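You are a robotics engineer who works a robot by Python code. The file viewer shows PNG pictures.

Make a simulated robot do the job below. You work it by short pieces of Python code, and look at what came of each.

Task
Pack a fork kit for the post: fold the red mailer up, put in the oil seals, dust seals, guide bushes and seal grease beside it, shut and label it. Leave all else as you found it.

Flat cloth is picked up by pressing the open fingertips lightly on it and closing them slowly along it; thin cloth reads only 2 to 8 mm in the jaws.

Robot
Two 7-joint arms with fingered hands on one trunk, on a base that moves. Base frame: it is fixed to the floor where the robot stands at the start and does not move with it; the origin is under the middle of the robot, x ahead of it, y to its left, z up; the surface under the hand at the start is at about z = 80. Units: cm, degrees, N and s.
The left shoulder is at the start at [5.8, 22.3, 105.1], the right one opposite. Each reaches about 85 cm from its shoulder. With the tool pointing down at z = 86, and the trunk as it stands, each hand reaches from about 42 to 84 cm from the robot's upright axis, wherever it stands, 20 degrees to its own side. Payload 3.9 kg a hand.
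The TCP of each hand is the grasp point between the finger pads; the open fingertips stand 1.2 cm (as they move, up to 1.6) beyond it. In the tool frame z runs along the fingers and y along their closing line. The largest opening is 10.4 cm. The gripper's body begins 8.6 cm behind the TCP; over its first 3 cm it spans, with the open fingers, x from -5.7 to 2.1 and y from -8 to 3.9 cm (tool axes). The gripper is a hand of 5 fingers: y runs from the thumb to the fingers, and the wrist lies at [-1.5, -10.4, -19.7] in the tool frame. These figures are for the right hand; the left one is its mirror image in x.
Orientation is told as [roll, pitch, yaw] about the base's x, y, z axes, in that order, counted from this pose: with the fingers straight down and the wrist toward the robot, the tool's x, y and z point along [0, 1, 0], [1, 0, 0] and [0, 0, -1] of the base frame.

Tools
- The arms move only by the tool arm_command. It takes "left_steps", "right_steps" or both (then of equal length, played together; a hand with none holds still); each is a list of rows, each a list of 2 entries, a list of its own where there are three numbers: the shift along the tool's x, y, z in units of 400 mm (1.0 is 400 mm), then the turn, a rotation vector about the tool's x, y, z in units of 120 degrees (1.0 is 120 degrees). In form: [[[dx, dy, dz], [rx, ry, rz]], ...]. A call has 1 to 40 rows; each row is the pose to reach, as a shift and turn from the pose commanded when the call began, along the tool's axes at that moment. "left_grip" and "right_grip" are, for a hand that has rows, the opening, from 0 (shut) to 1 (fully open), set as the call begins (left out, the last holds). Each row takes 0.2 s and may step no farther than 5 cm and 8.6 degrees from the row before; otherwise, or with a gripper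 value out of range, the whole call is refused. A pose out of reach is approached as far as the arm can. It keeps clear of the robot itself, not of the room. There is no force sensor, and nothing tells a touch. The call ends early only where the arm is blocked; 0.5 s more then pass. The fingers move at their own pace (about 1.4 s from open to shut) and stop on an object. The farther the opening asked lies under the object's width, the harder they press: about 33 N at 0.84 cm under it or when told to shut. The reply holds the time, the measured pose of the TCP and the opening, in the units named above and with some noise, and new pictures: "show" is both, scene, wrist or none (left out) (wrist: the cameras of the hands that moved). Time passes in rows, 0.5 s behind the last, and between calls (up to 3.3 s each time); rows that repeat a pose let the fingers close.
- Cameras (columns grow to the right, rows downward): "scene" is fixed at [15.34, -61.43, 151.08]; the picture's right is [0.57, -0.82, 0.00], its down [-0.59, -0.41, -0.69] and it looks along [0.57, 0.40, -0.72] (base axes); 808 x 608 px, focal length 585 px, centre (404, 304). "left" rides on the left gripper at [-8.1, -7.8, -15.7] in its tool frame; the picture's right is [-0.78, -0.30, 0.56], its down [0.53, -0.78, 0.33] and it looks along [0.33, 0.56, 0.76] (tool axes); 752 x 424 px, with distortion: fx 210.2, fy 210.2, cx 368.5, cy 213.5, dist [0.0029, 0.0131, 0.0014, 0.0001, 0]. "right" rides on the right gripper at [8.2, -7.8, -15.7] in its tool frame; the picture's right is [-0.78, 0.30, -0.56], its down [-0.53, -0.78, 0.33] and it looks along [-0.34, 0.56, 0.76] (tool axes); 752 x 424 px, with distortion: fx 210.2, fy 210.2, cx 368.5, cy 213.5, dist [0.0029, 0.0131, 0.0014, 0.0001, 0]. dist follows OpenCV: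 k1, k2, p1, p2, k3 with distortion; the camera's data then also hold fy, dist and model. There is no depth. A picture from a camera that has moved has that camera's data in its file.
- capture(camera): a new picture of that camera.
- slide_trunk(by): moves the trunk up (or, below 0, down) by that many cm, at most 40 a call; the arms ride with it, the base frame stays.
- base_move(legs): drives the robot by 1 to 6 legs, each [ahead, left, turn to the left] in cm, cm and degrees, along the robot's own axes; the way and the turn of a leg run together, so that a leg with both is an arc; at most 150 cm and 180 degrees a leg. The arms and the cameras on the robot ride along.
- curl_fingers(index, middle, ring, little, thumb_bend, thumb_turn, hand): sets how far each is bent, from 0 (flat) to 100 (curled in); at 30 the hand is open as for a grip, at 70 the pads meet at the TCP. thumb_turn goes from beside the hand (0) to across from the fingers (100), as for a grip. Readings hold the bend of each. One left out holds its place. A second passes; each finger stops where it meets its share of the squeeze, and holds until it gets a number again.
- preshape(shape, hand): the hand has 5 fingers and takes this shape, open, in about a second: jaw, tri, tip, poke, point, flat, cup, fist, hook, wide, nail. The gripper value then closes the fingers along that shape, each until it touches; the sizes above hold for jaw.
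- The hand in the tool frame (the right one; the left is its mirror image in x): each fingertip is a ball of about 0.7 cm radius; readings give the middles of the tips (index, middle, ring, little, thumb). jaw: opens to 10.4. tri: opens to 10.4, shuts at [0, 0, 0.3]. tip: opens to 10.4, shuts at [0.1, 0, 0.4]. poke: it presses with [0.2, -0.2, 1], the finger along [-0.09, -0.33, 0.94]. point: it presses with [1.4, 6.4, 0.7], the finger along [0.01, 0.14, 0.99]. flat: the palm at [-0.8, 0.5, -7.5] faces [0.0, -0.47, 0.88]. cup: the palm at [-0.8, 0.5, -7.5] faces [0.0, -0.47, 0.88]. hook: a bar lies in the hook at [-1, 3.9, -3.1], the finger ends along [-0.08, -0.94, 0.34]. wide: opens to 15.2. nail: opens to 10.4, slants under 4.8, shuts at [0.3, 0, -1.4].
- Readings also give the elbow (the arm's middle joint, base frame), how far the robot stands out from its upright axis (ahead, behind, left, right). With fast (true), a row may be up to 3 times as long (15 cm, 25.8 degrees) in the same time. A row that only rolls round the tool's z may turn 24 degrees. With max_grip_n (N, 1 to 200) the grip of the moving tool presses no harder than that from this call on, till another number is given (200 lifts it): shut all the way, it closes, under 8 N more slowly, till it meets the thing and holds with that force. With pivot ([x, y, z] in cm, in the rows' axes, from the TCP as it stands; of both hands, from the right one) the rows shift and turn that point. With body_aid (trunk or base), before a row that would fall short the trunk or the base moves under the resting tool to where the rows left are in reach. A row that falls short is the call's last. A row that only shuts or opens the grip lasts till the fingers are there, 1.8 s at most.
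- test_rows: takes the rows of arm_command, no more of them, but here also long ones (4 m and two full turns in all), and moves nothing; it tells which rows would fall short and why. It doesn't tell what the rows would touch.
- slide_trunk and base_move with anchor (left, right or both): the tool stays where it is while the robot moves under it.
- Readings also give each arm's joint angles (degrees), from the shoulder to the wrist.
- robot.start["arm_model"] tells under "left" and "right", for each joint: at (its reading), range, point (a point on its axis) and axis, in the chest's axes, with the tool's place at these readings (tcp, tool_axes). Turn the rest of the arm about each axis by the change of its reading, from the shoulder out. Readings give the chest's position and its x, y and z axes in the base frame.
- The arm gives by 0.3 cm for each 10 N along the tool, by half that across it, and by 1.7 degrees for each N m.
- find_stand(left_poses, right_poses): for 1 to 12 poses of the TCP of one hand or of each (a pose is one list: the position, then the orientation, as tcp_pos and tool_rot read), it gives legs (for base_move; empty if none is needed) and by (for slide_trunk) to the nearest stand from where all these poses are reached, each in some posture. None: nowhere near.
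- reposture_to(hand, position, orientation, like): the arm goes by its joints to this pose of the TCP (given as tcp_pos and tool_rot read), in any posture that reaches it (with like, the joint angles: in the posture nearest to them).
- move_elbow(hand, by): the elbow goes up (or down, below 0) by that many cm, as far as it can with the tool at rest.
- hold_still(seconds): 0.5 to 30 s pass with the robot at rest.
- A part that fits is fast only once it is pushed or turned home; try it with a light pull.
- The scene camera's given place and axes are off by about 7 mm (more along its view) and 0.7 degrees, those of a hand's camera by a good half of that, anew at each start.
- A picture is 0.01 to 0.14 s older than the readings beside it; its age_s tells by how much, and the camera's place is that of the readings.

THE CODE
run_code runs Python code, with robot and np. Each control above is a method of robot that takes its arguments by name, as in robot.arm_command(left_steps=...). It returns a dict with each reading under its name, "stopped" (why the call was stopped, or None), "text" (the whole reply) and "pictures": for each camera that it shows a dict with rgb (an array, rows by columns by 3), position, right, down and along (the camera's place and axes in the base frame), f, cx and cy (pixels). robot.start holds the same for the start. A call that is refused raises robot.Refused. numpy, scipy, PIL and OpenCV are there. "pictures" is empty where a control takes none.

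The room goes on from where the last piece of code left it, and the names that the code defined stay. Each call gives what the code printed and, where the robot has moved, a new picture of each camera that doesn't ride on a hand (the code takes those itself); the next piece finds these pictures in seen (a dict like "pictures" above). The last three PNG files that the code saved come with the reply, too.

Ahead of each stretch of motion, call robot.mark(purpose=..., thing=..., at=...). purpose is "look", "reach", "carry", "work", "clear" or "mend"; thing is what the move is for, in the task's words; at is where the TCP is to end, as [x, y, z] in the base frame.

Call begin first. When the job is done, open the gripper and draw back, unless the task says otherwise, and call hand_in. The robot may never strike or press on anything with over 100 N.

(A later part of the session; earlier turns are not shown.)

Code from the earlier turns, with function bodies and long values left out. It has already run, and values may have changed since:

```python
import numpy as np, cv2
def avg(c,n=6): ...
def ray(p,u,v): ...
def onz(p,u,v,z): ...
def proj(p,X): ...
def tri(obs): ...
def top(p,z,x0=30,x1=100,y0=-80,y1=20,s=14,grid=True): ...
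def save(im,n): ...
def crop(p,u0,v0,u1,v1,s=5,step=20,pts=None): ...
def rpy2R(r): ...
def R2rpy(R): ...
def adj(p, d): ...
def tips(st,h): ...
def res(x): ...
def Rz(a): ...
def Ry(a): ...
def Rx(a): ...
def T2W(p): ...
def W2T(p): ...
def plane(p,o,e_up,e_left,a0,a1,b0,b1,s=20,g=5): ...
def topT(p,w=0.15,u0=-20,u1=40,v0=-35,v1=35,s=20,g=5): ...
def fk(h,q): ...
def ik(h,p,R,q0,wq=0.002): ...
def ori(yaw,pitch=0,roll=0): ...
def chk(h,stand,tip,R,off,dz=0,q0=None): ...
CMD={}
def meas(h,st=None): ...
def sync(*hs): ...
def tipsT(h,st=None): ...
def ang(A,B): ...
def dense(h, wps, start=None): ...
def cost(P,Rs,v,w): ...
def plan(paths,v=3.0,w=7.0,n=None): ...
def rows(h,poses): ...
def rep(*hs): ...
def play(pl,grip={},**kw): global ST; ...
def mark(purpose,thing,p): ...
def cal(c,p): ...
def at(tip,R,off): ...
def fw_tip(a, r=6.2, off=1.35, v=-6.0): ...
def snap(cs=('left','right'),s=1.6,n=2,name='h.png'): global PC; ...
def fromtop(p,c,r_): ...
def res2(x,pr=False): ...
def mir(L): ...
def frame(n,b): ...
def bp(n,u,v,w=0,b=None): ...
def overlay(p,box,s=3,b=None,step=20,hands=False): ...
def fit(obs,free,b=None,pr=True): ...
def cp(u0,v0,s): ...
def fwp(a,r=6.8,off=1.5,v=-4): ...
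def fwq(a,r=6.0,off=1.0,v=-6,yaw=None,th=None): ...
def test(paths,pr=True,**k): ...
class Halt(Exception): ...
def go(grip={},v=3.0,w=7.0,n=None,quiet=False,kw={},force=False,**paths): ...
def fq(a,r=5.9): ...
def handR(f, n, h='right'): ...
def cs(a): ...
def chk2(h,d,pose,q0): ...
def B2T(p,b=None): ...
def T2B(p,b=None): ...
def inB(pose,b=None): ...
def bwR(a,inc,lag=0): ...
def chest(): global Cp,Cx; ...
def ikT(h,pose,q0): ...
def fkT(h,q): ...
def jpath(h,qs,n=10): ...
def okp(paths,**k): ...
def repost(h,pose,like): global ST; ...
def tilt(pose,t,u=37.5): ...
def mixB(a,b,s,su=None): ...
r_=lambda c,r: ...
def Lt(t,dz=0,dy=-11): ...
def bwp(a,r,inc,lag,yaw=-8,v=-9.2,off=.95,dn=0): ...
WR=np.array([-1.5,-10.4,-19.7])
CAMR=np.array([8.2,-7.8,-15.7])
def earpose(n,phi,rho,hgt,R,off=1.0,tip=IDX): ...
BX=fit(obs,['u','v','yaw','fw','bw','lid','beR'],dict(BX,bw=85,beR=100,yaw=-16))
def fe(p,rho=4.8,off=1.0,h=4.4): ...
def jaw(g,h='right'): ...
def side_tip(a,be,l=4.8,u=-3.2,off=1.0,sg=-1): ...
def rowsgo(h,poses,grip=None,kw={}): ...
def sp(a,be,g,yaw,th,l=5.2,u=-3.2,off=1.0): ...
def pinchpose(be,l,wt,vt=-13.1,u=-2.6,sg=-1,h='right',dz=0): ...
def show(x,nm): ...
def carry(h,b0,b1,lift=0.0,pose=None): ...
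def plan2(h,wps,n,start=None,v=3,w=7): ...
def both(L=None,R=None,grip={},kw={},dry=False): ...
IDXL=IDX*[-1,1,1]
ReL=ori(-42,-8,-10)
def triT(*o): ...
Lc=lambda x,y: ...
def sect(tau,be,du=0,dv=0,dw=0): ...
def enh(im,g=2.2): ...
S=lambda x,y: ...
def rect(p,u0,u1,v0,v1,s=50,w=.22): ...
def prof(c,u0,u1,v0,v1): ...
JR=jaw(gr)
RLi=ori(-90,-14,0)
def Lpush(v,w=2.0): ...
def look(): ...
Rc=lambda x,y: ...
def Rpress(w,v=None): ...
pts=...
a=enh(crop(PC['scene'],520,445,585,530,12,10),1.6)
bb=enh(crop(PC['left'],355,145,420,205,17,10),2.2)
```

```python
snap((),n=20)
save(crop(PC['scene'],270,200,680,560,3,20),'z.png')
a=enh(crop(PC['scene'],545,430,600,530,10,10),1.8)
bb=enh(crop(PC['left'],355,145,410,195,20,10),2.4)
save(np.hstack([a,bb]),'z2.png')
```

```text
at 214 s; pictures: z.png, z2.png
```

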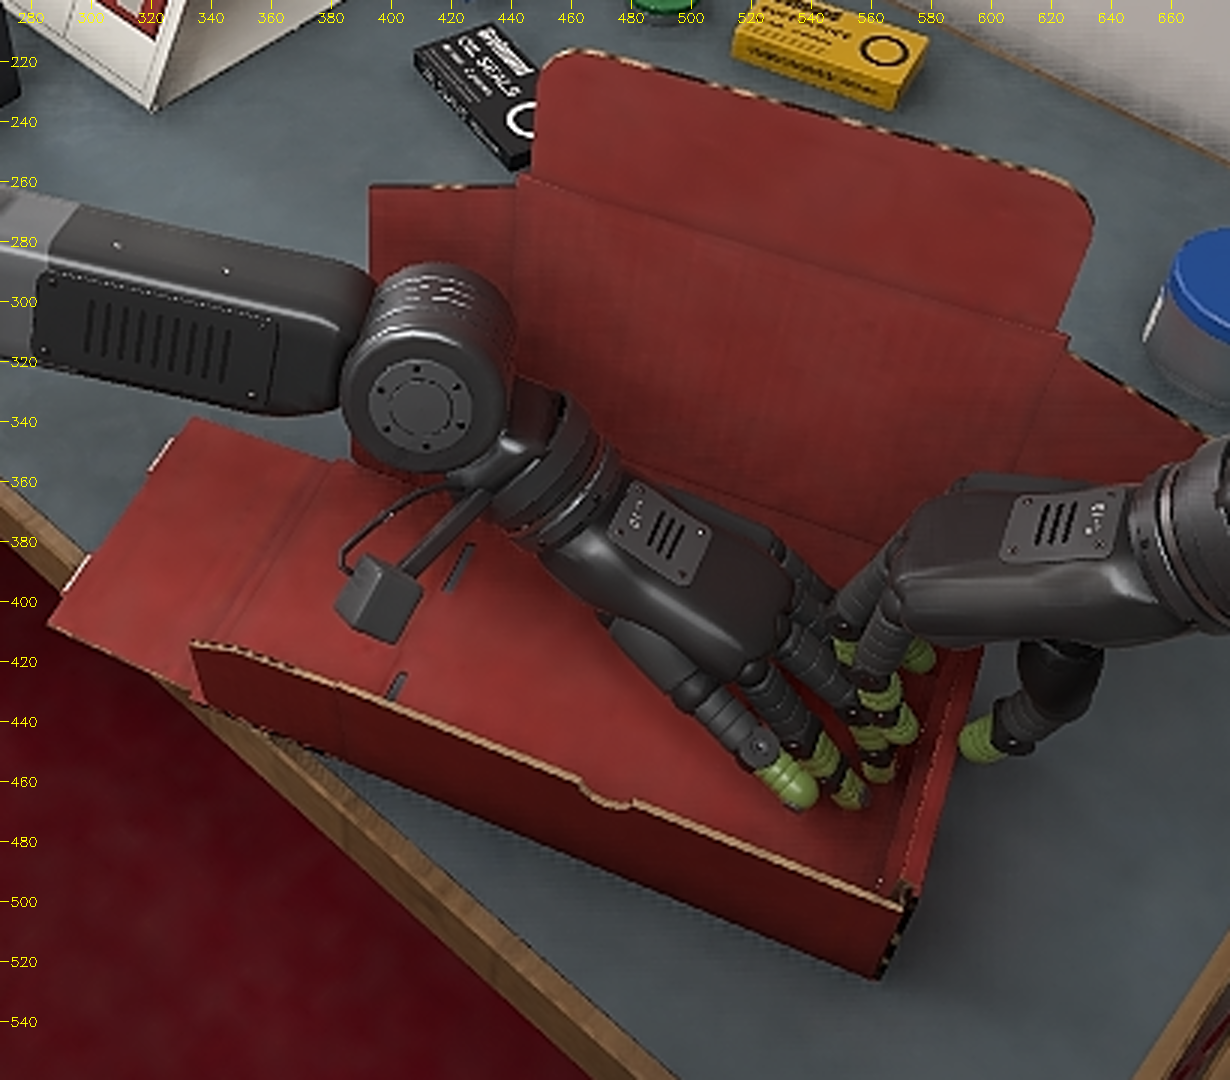

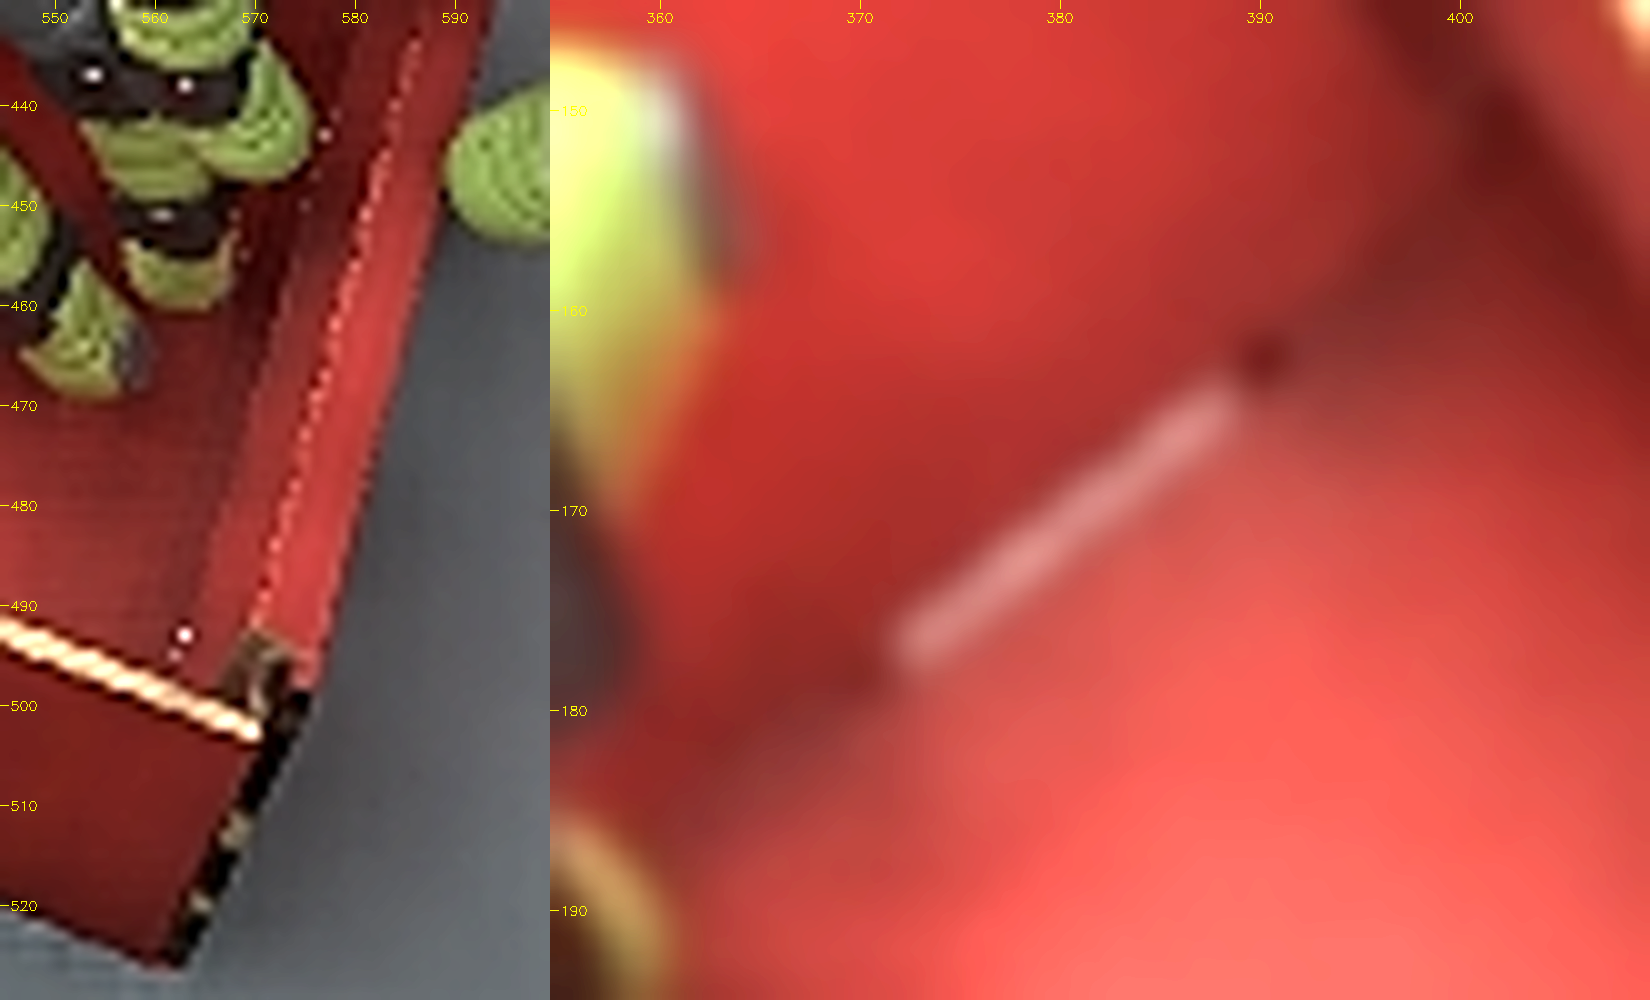

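```python
S=lambda x,y:(270+x/3-.5,200+y/3-.5)
ob2=[('scene','iL',-7.15,28.1,S(48,624)),('scene','iL',7.1,28.1,S(195,417)),('scene','base',4.1,11.3,S(459,568)),('scene','oR',-7.85,-11.95,S(879,979)),
('scene','fw',-15.42,11.6,S(339,684)),('scene','feL',-13.65,19,S(191,644)),('scene','wiL',27.25,17.75,S(370,186)),('scene','lid',30.35,-10.95,S(1070,336)),('scene','lid',30.35,10.95,S(518,175)),('scene','fw',-15.42,-11.6,S(903,909))]
b=fit(ob2,['u','v','yaw','fw','bw'],BX)
Z=lambda x,y:(545+x/10-.5,430+y/10-.5)
for nm,xy,z in [('outer bot corner',(183,968),.11),('tab',(185,635),.35),('tab2',(324,135),.35),('foot',(240,420),.5),('ridge',(262,622),8.15),('ridge',(392,132),8.15),('outer top',(313,680),7.9),('outer top',(440,240),7.9)]:
    print(nm,T2B(W2T(onz(PC['scene'],*Z(*xy),79.98+z)),b).round(2))
print(T2B(W2T(PC['scene']['position']),b))
print(np.array([T2B(p,b) for p in tipsT('right')]).round(2));print(np.array([T2B(p,b) for p in tipsT('left')]).round(2))
```

```text
{'u': 1.7, 'v': -8.3, 'yaw': 19.3, 'fw': 82.5, 'bw': 91.3} res [-0.5  0.3 -0.9 -0.2  1.8 -0.4 -0.9 -0.1  1.   0.9 -0.2 -0.2  0.1  0.2 -0.2  0.2  1.1  0.1 -0.3 -0.3]
outer bot corner [ -7.81 -12.11   0.11]
tab [ -3.67 -11.09   0.35]
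tab2 [  4.2  -11.1    0.35]
foot [ -0.53 -11.02   0.5 ]
ridge [ -7.53 -11.35   8.15]
ridge [ -0.67 -11.34   8.15]
outer top [ -7.84 -12.05   7.9 ]
outer top [ -1.72 -12.19   7.9 ]
[-43.08  -6.61  70.66]
[[ -1.19  -9.49   8.14]
 [  0.51  -8.67   7.91]
 [  2.05  -9.44   8.57]
 [  3.77  -9.42   9.83]
 [ -0.75 -12.53   8.26]]
[[-0.78 -8.59  1.69]
 [ 0.97 -9.21  1.61]
 [ 2.78 -9.19  2.18]
 [ 4.82 -7.9   3.68]
 [-4.12 -6.47  5.97]]
at 214 s; pictures: none, as the robot has not moved
```

```python
BX.update({k:float(b[k]) for k in ['u','v','yaw','fw','bw']})
VR=-11.32
v0=T2B(CMD['right'][0]+CMD['right'][1]@JR[0])[1];print(v0)
Rr=[Rpress(9.0,v0),Rpress(9.9,v0-.6),Rpress(9.9,VR+.1),Rpress(9.3),Rpress(8.5),Rpress(7.8),Rpress(7.3),Rpress(7.3)]
L=plan2('left',[inB(at(np.array([-.8,-4,3.5]),RLi,IDXL)),inB(at(np.array([-.6,3,7.5]),ori(-87,-13,0),IDXL))],8)
mark('work','red mailer: seat the right tabs',Rr[-1][0])
both(L,Rr)
look()
```

```text
-9.470349402069317
left tcp [-1.78  1.12  5.88] rpy [  0.2 -13.  -67.7] err [0.05 0.22 0.1 ] 0.2 open 4.26 q [ 65  36 -79  99  76 -38 -11] elbow [-23.  41.  24.]
right tcp [  5.77 -20.12   9.24] rpy [  0.   -0.6 109.3] err [-0.14  0.18  1.56] 0.6 open 1.45 q [  96   30 -118   52  -32   76   78] elbow [-18. -37.  37.]
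R err [-0.07  0.22  1.56] tips [[-0.64, -11.32, 9.01], [1.09, -11.12, 8.87], [2.6, -10.91, 9.22]]
L err [0.12 0.19 0.1 ] tips [[-0.54, 3.61, 7.4], [1.27, 3.07, 7.41], [3.06, 3.3, 7.89]]
slot at [390.2 150.1]
at 216 s; pictures: scene, z2.png
```

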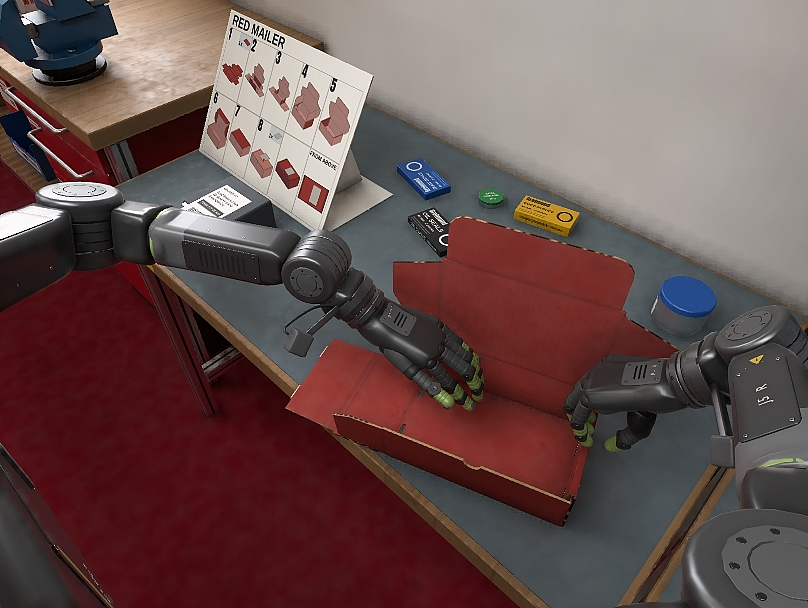

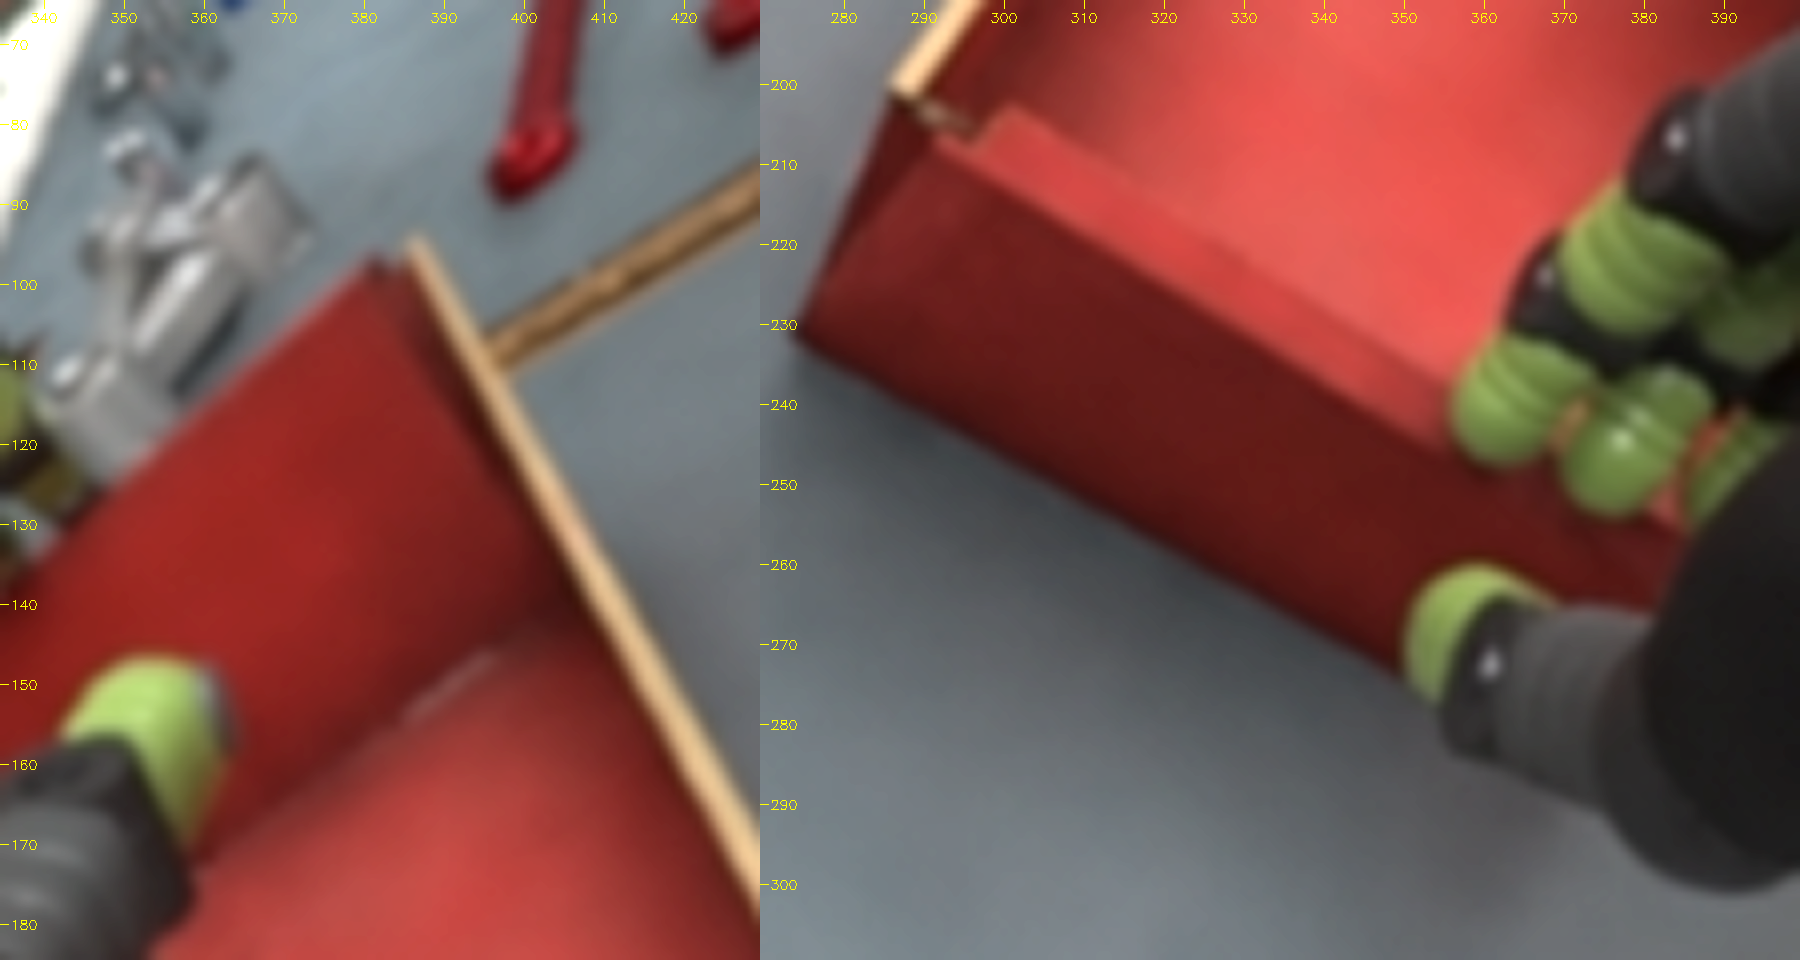

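```python
Hh=inB((np.array([-0.6,-3.6,0.7]),ori(88)))
Rr=[Rpress(8.2),Rpress(9.2)]+plan2('right',[inB((np.array([-.2,-11,11.2]),ori(90))),inB((np.array([-.5,-6,10.8]),ori(89))),inB((np.array([-.6,-3.7,8.0]),ori(88))),inB((np.array([-.6,-3.6,3.0]),ori(88))),Hh],11,start=Rpress(9.2))
Lw=[inB(at(np.array([0.3,13,9.2]),ori(-66,-11,-5),IDXL)),inB(at(np.array([4.0,21.0,8.6]),ori(-46,-8,-9),IDXL)),inB(at(np.array([8.3,20.8,6.0]),ReL,IDXL)),inB(at(np.array([9.2,17.2,4.7]),ReL,IDXL))]
L=plan2('left',Lw,13)
FL_=np.array([[-0.76, 6.99, -0.33], [1.08, 7.35, 0.06], [2.88, 7.14, -0.4], [4.88, 6.18, -2.17], [-4.09, 5.61, -4.7]])
for (p,R),(q,Q) in zip(L,Rr): print(T2B(p+R@FL_[0]).round(1),T2B(p+R@FL_[3]).round(1),T2B(p+R@FL_[4]).round(1),'|',T2B(q+Q@jaw(.6)[0]).round(1),T2B(q+Q@jaw(.6)[2]).round(1))
both(L,Rr,dry=True)
```

```text
[-0.8  4.2  8. ] [4.8 5.9 9.5] [-4.3  6.2 12. ] | [-0.6 -9.   8.2] [ -0.  -16.6   8.3]
[-0.8  6.3  8.5] [ 4.6  8.4 10. ] [-4.4  8.1 12.6] | [-0.6 -9.   9.2] [ -0.  -16.6   9.3]
[-0.8  8.6  9. ] [ 4.5 11.1 10.3] [-4.4 10.  13.1] | [-0.7 -8.4 10. ] [ -0.1 -16.   10.1]
[-0.5 10.9  9.3] [ 4.6 13.8 10.6] [-4.1 12.1 13.5] | [-0.8 -6.8 10.8] [ -0.2 -14.5  10.9]
[ 0.3 13.2  9.4] [ 5.1 16.6 10.5] [-3.3 14.1 13.7] | [-0.9 -5.  10.7] [ -0.4 -12.7  10.9]
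[ 1.3 15.7  9.3] [ 5.9 19.4 10.3] [-2.2 16.1 13.7] | [-1.  -3.2 10.6] [ -0.5 -10.8  10.7]
[ 2.4 18.1  9.1] [ 6.6 22.3 10.1] [-1.1 18.3 13.6] | [-1.1 -1.4 10. ] [-0.6 -9.1 10.2]
[ 3.4 20.1  8.9] [ 7.2 24.6  9.8] [ 0.  20.  13.5] | [-1.1 -0.2  8.6] [-0.7 -7.9  8.8]
[ 4.7 21.2  8.4] [ 8.2 26.   9.2] [ 1.4 20.8 13. ] | [-1.1  0.1  6.9] [-0.7 -7.6  7. ]
[ 6.7 21.   7.1] [10.1 25.9  7.9] [ 3.5 20.6 11.7] | [-1.1  0.2  5. ] [-0.7 -7.5  5.1]
[ 8.6 20.5  5.9] [11.9 25.5  6.6] [ 5.4 20.  10.5] | [-1.1  0.2  3.2] [-0.7 -7.5  3.3]
[ 9.1 18.4  5.1] [12.4 23.4  5.9] [ 5.9 17.9  9.8] | [-1.1  0.2  1.3] [-0.7 -7.5  1.5]
[ 9.1 17.2  4.9] [12.4 22.2  5.6] [ 5.9 16.7  9.5] | [-1.1  0.2  0.3] [-0.7 -7.5  0.5]
13 rows ok
at 216 s; pictures: scene
```

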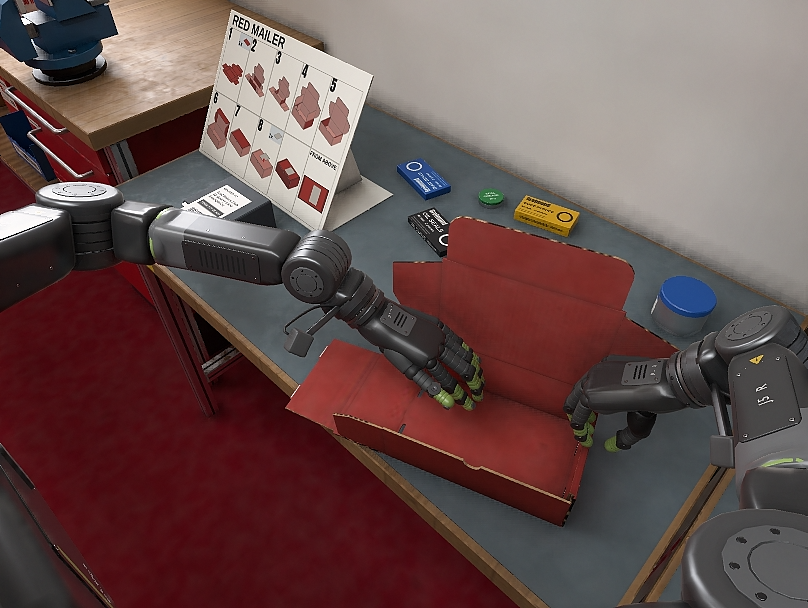

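```python
mark('reach','red mailer: back left corner flap, base held',L[-1][0])
both(L,Rr,grip={'right':.6})
snap(n=4)
save(enh(crop(PC['right'],225,255,505,424,5,10),1.3),'z2.png')
```

```text
left tcp [-1.04 14.81  3.61] rpy [ -9.6  -7.8 -22.2] err [0.4  0.56 0.14] 0.7 open 4.19 q [ 53  52 -70 111  42 -46  45] elbow [-30.  48.  23.]
right tcp [  2.22 -11.53   1.45] rpy [ -0.2  -0.2 107.2] err [-0.1   0.33  0.75] 0.3 open 6.25 q [  91   27 -120   64  -34   58   85] elbow [-17. -35.  35.]
at 220 s; pictures: scene, h.png, z2.png
```

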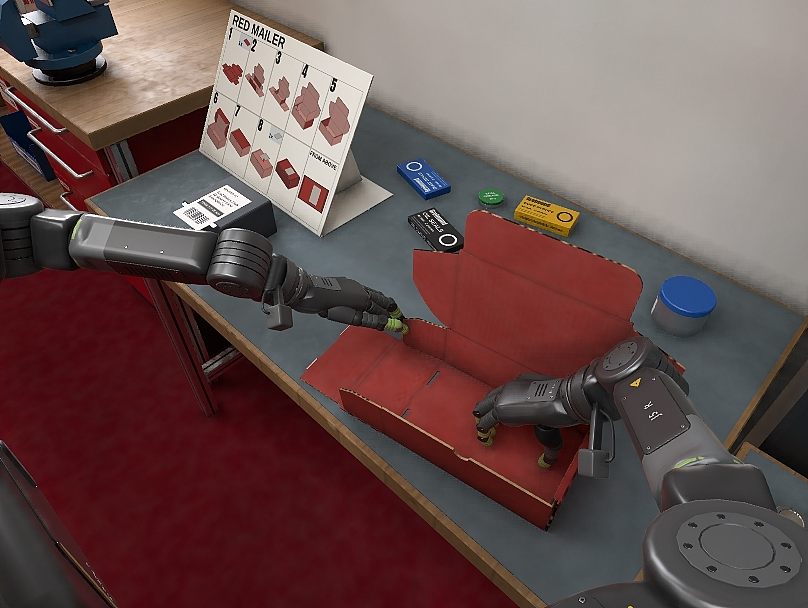

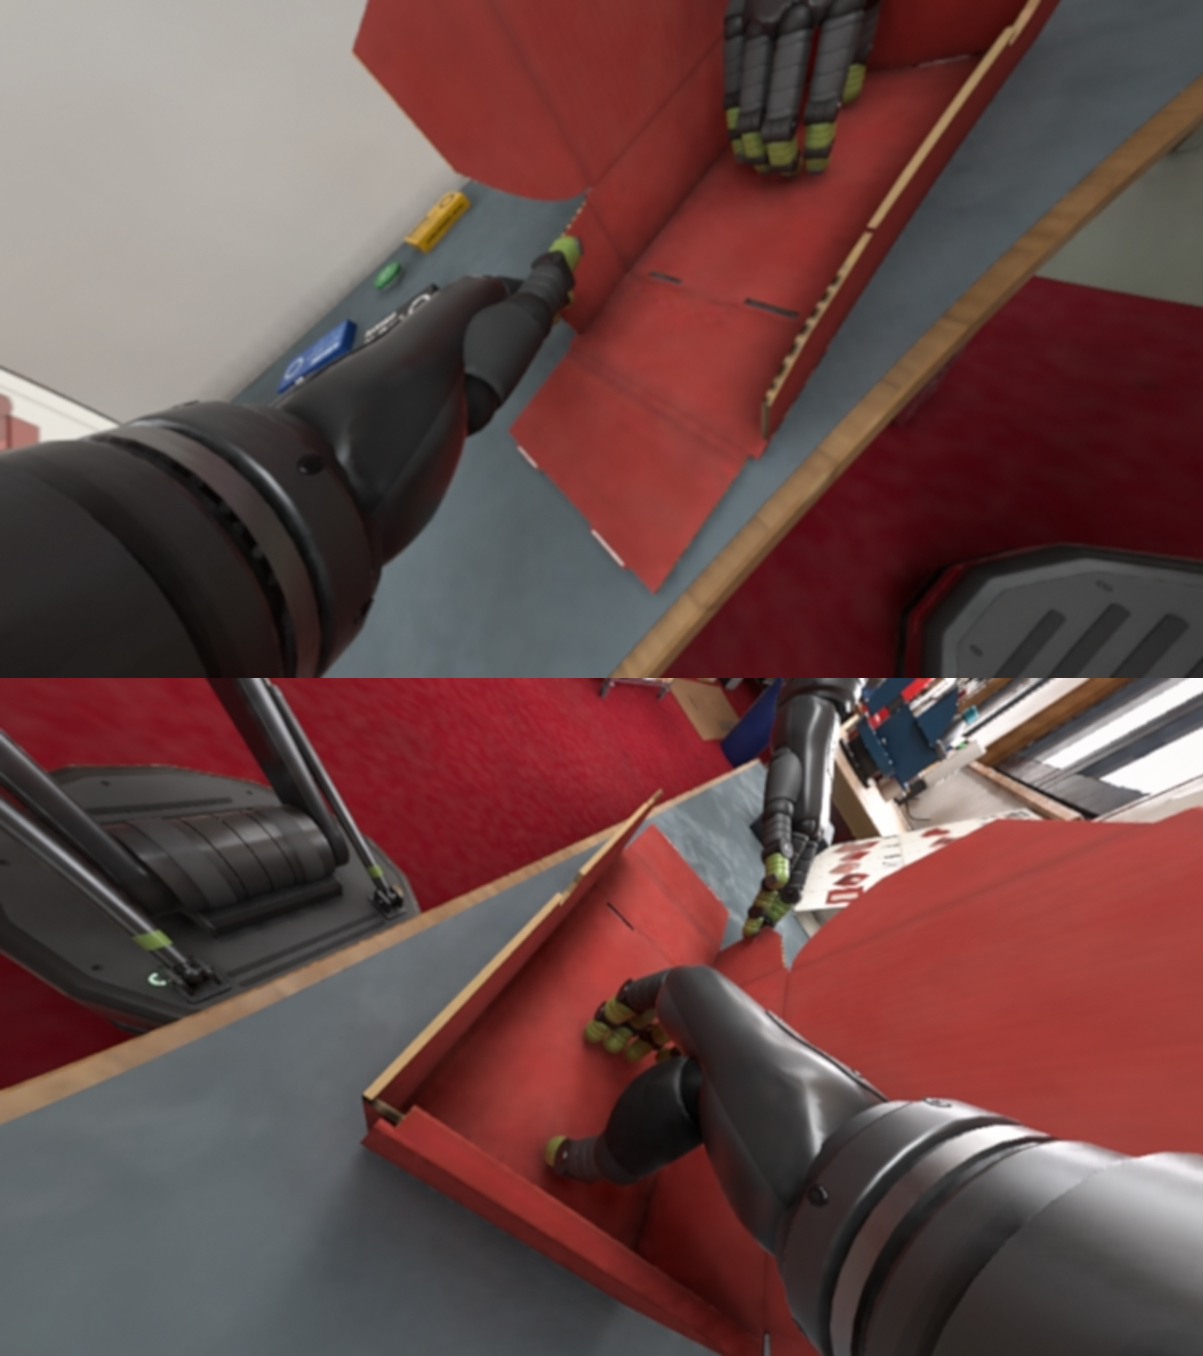

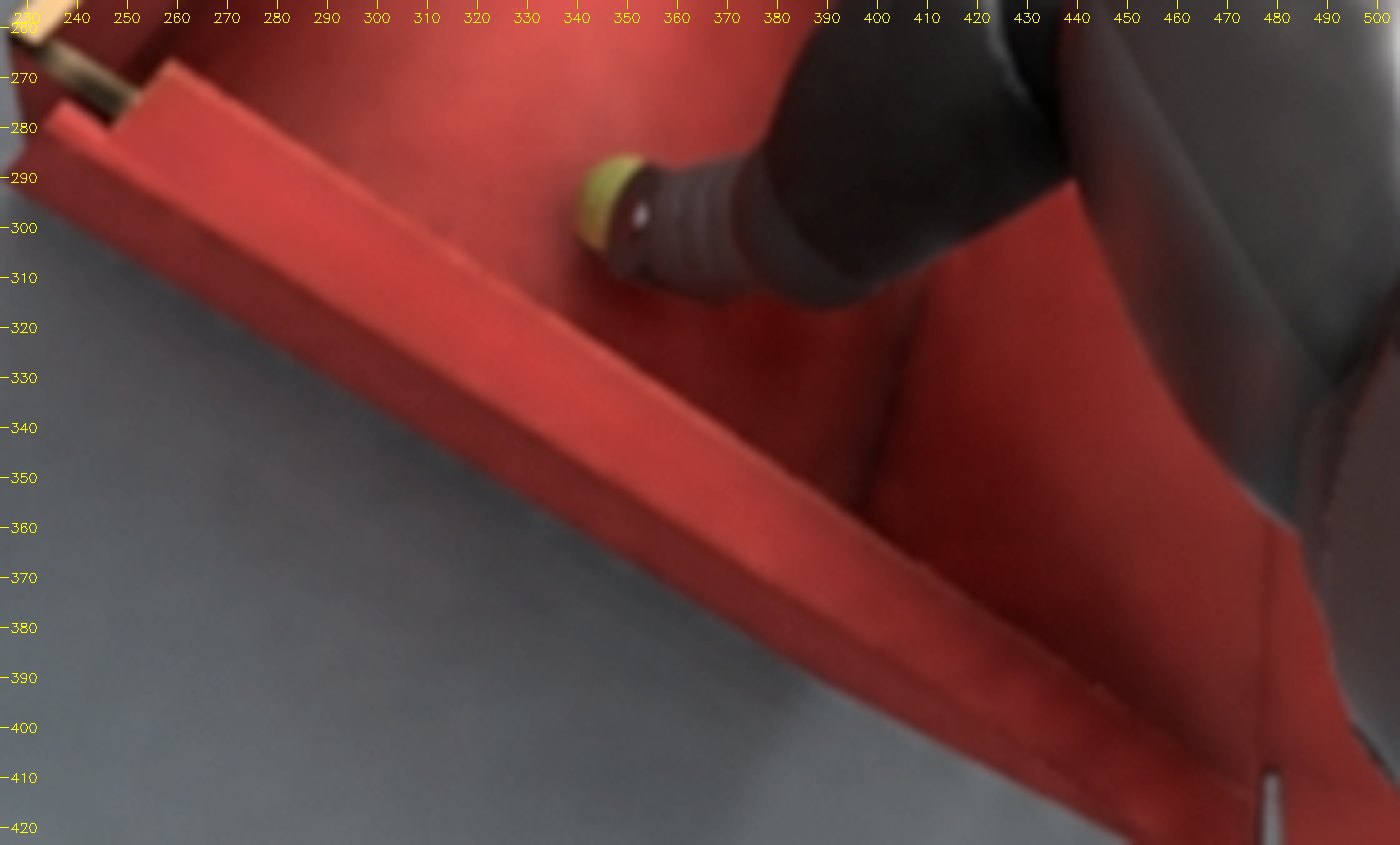

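```python
save(crop(PC['scene'],280,200,690,560,3,20),'z.png')
save(np.hstack([enh(crop(PC['scene'],370,290,450,370,10,10),1.3),enh(crop(PC['right'],440,110,520,190,10,10),1.3)]),'z2.png')
```

```text
at 220 s; pictures: z.png, z2.png
```

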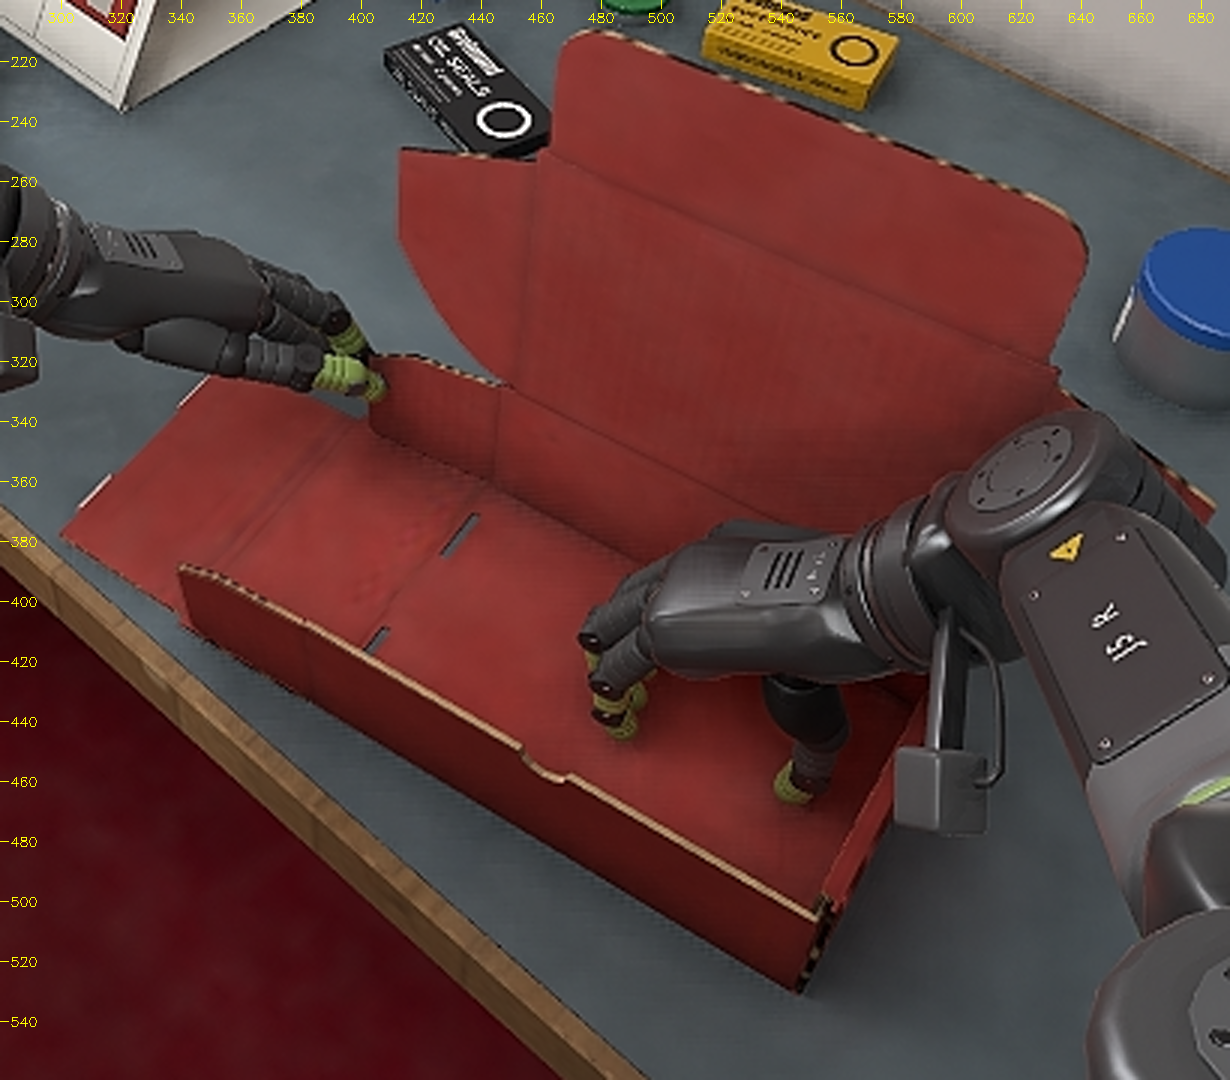

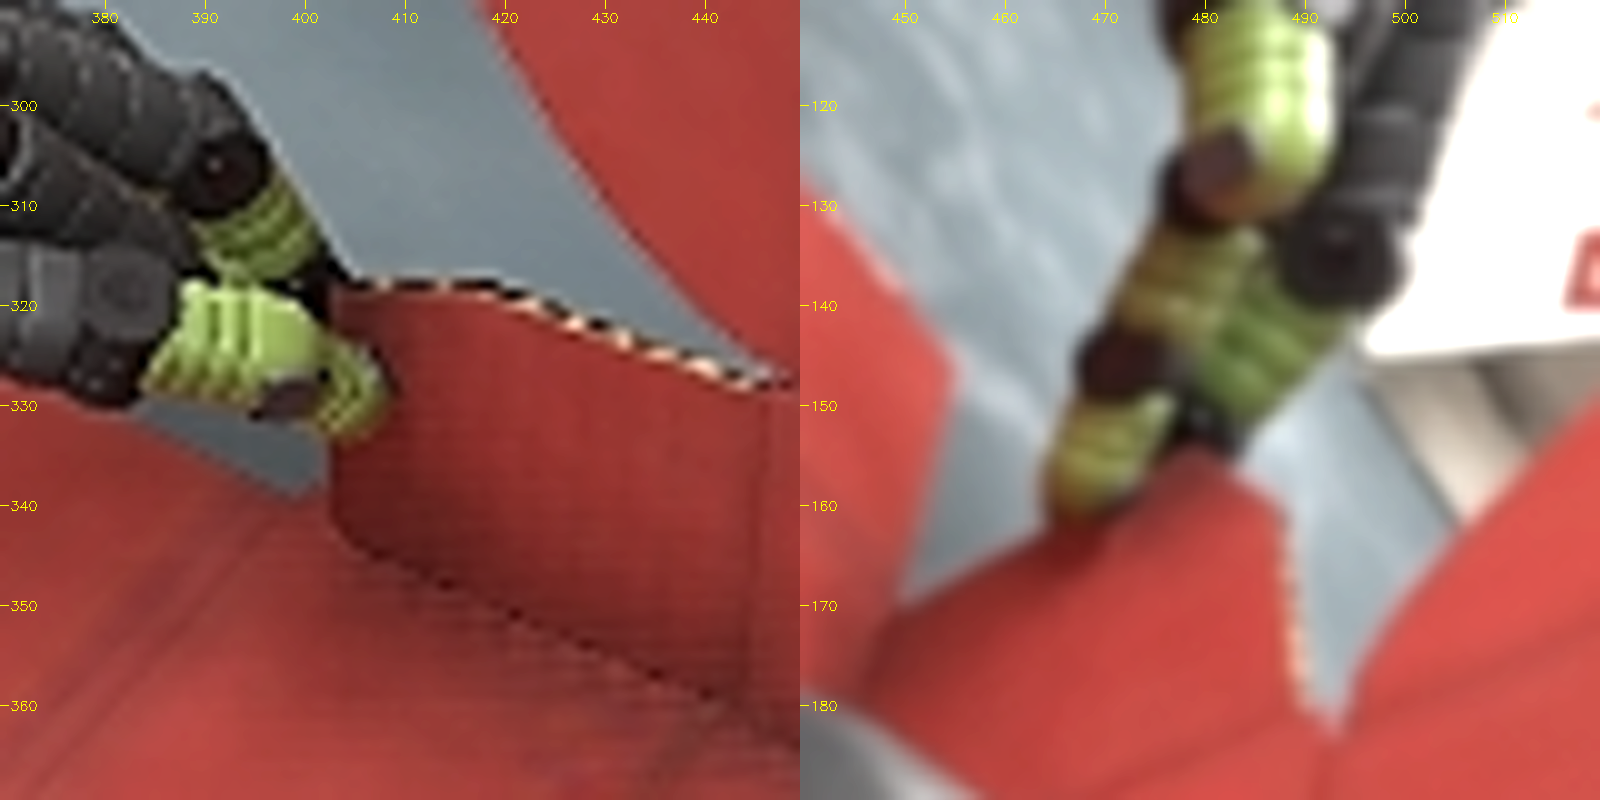

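```python
names=[n for n,v in globals().items() if callable(v) and getattr(v,'__module__',None) in ('__main__',None) and not n.startswith('_')]
snap(n=4)
S=lambda x,y:(280+x/3-.5,200+y/3-.5)
obs=[('scene','iL',-7.15,28.1,S(61,536)),('scene','base',4.1,11.3,S(461,536)),('scene','base',7.65,11.95,S(492,482)),('scene','oR',-7.85,-11.95,S(801,993)),('scene','fw',-15.42,11.6,S(307,623)),('scene','fw',-15.42,-11.6,S(819,916)),('scene','feL',-13.65,19,S(179,567)),('scene','beL',13.65,19,S(370,356)),('scene','bw',15.45,11.78,S(502,385)),('scene','wiL',27.25,17.75,S(400,149)),('scene','lid',30.35,-10.95,S(1060,369))]
b=dict(BX);b['yaw']=9
b=fit(obs,['u','v','yaw','fw','bw','lid','beL','feL'],b)
save(overlay(PC['scene'],(260,180,680,580),3,b),'o.png')
save(PC['scene']['rgb'],'s.png')
```

```text
{'u': 2.2, 'v': -8.0, 'yaw': 9.8, 'fw': 83.3, 'bw': 91.1, 'lid': -1.9, 'beL': 4.7, 'feL': -0.2} res [-1.   0.   1.6 -0.1 -0.1  0.3 -0.4 -0.5  1.   0.4  0.2  0.2 -0.4 -0.3 -0.3 -0.2 -0.3 -0.2  0.3 -0.2  0.1  0.3]
at 220 s; pictures: h.png, o.png, s.png
```

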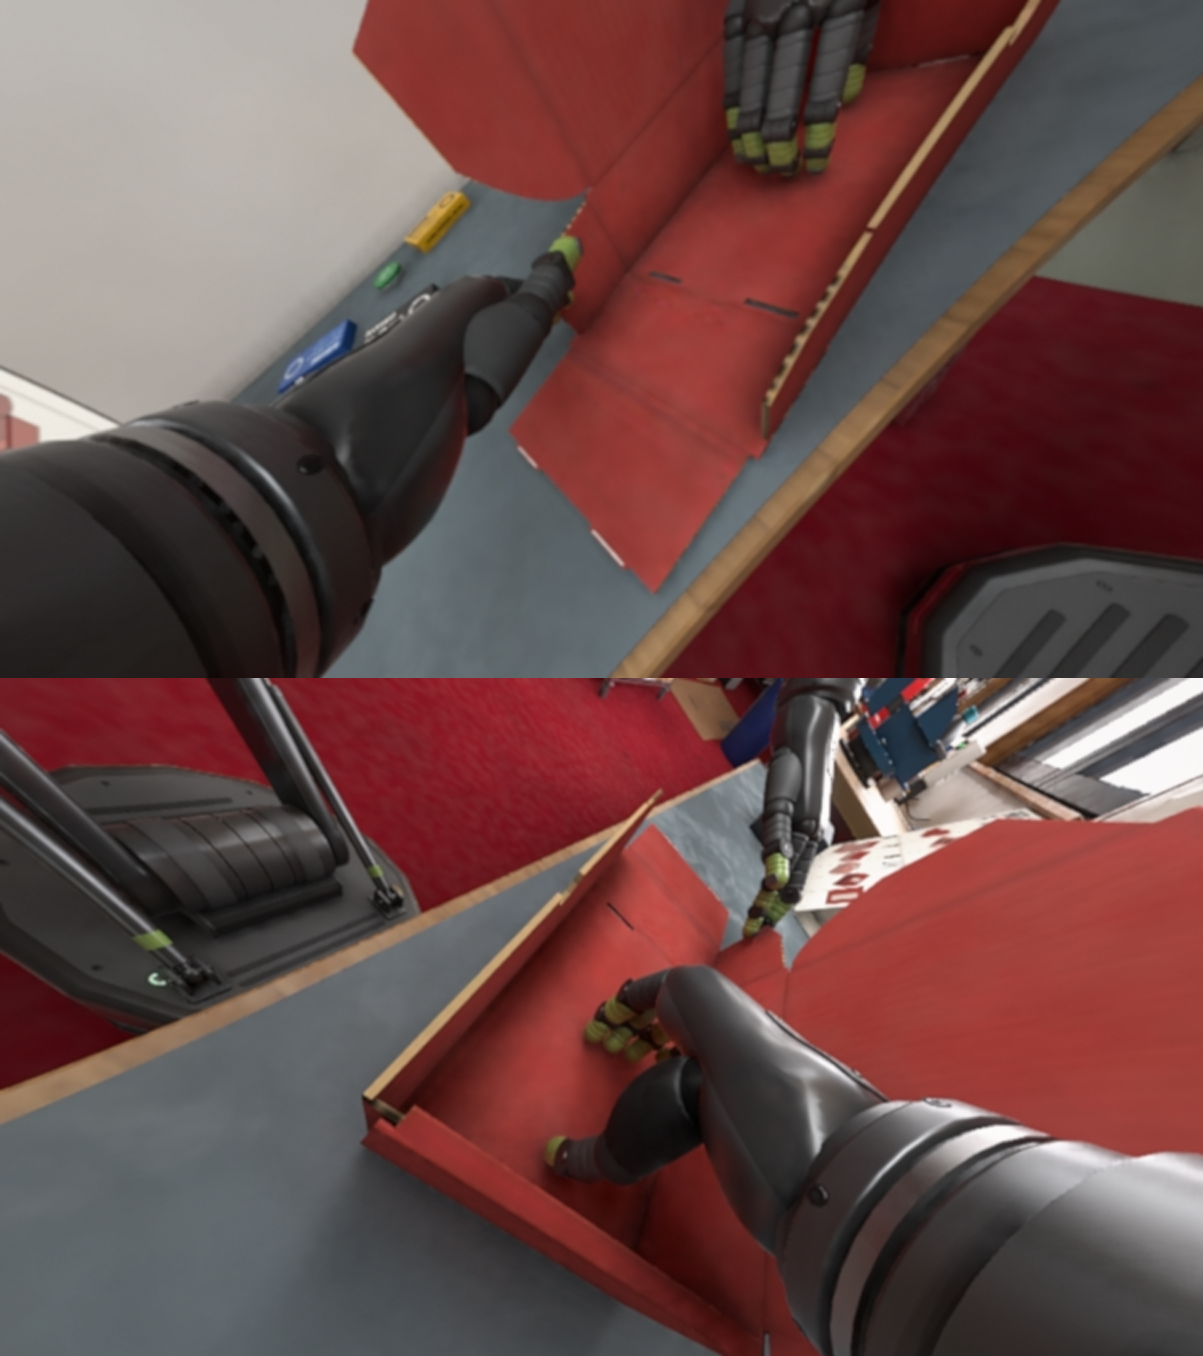

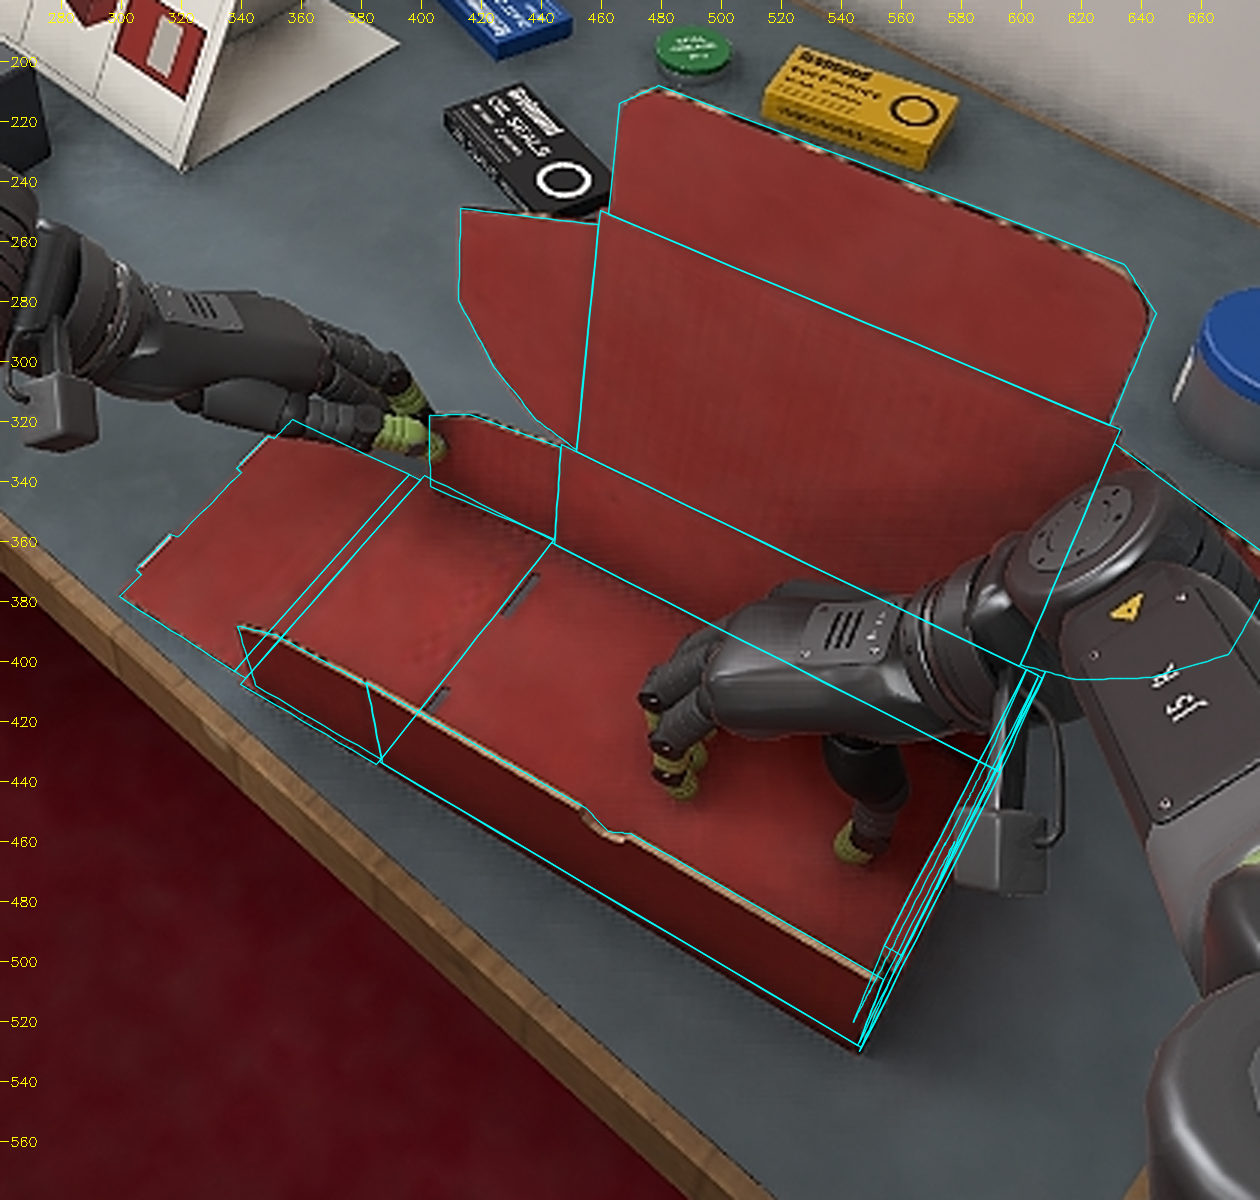

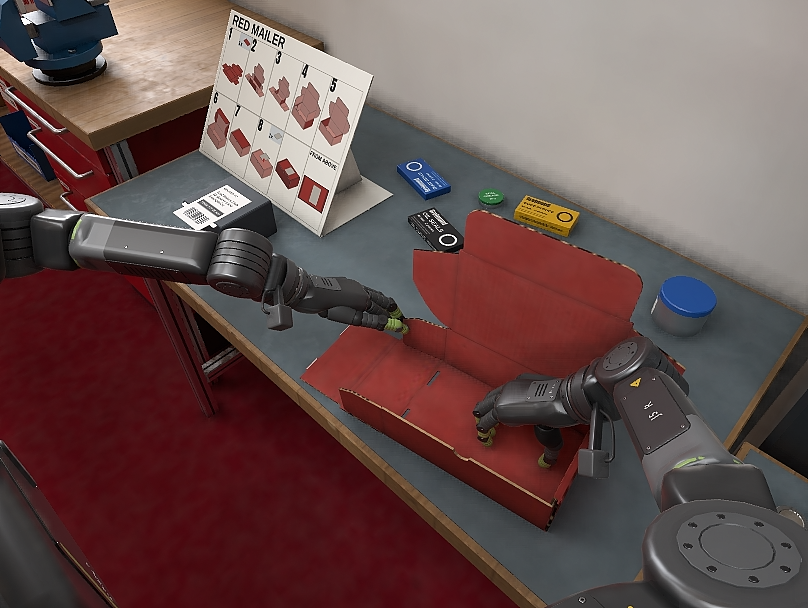

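```python
BX=dict(b);BX['beL']=0;BX['feL']=0
print(np.array([T2B(p) for p in tipsT('left')]).round(2))
print(T2B(meas('left')[0]), R2rpy(Rz(-BX['yaw'])@meas('left')[1]))
print('ReL',R2rpy(ReL))
for phi in [-20,-5,20,50,80,105,124]:
    P=earpose('beL',phi,5,4.5,ReL,tip=IDXL)
    print(phi,T2B(P[0]).round(1),[T2B(P[0]+P[1]@t).round(1).tolist() for t in FL_], 'wrist',T2B(P[0]+P[1]@np.array([1.5,-10.4,-19.7])).round(1))
rep()
print(WR,CAMR)
```

```text
[[ 6.32 18.74  5.03]
 [ 7.6  20.26  4.2 ]
 [ 8.27 21.68  4.49]
 [ 8.5  24.21  5.76]
 [ 3.1  17.65  9.64]]
[ 0.72 22.97  3.61] [ -9.6   -7.8  -32.02]
ReL [-10.  -8. -42.]
-20 [ 5.5 21.2  3.5] [[10.1, 16.1, 5.0], [11.6, 17.1, 4.3], [12.7, 18.6, 4.4], [13.4, 21.1, 5.7], [6.9, 15.6, 9.6]] wrist [-0.8 33.5 21. ]
-5 [ 4.3 21.8  3.5] [[8.9, 16.6, 4.9], [10.4, 17.6, 4.3], [11.5, 19.2, 4.4], [12.2, 21.6, 5.6], [5.7, 16.1, 9.6]] wrist [-2.1 34.1 21. ]
20 [ 2.1 21.9  3.5] [[6.7, 16.8, 4.9], [8.2, 17.8, 4.2], [9.3, 19.3, 4.4], [10.0, 21.8, 5.6], [3.5, 16.3, 9.5]] wrist [-4.3 34.2 21. ]
50 [-0.3 20.8  3.4] [[4.3, 15.7, 4.9], [5.8, 16.7, 4.2], [6.9, 18.3, 4.3], [7.6, 20.7, 5.6], [1.1, 15.2, 9.5]] wrist [-6.7 33.2 20.9]
80 [-1.9 18.7  3.4] [[2.7, 13.6, 4.8], [4.2, 14.6, 4.2], [5.3, 16.1, 4.3], [6.0, 18.6, 5.5], [-0.5, 13.1, 9.5]] wrist [-8.2 31.  20.9]
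105 [-2.2 16.5  3.4] [[2.4, 11.4, 4.8], [3.9, 12.4, 4.2], [5.0, 13.9, 4.3], [5.7, 16.4, 5.5], [-0.8, 10.9, 9.5]] wrist [-8.6 28.8 20.9]
124 [-1.8 14.9  3.4] [[2.8, 9.8, 4.8], [4.3, 10.8, 4.2], [5.4, 12.3, 4.3], [6.0, 14.8, 5.5], [-0.4, 9.3, 9.5]] wrist [-8.2 27.2 20.9]
left tcp [-1.04 14.81  3.61] rpy [ -9.6  -7.8 -22.2] err [0.4  0.56 0.14] 0.7 open 4.19 q [ 53  52 -70 111  42 -46  45] elbow [-30.  48.  23.]
right tcp [  2.22 -11.53   1.45] rpy [ -0.2  -0.2 107.2] err [-0.1   0.33  0.75] 0.3 open 6.25 q [  91   27 -120   64  -34   58   85] elbow [-17. -35.  35.]
[ -1.5 -10.4 -19.7] [  8.2  -7.8 -15.7]
at 220 s; pictures: none, as the robot has not moved
```

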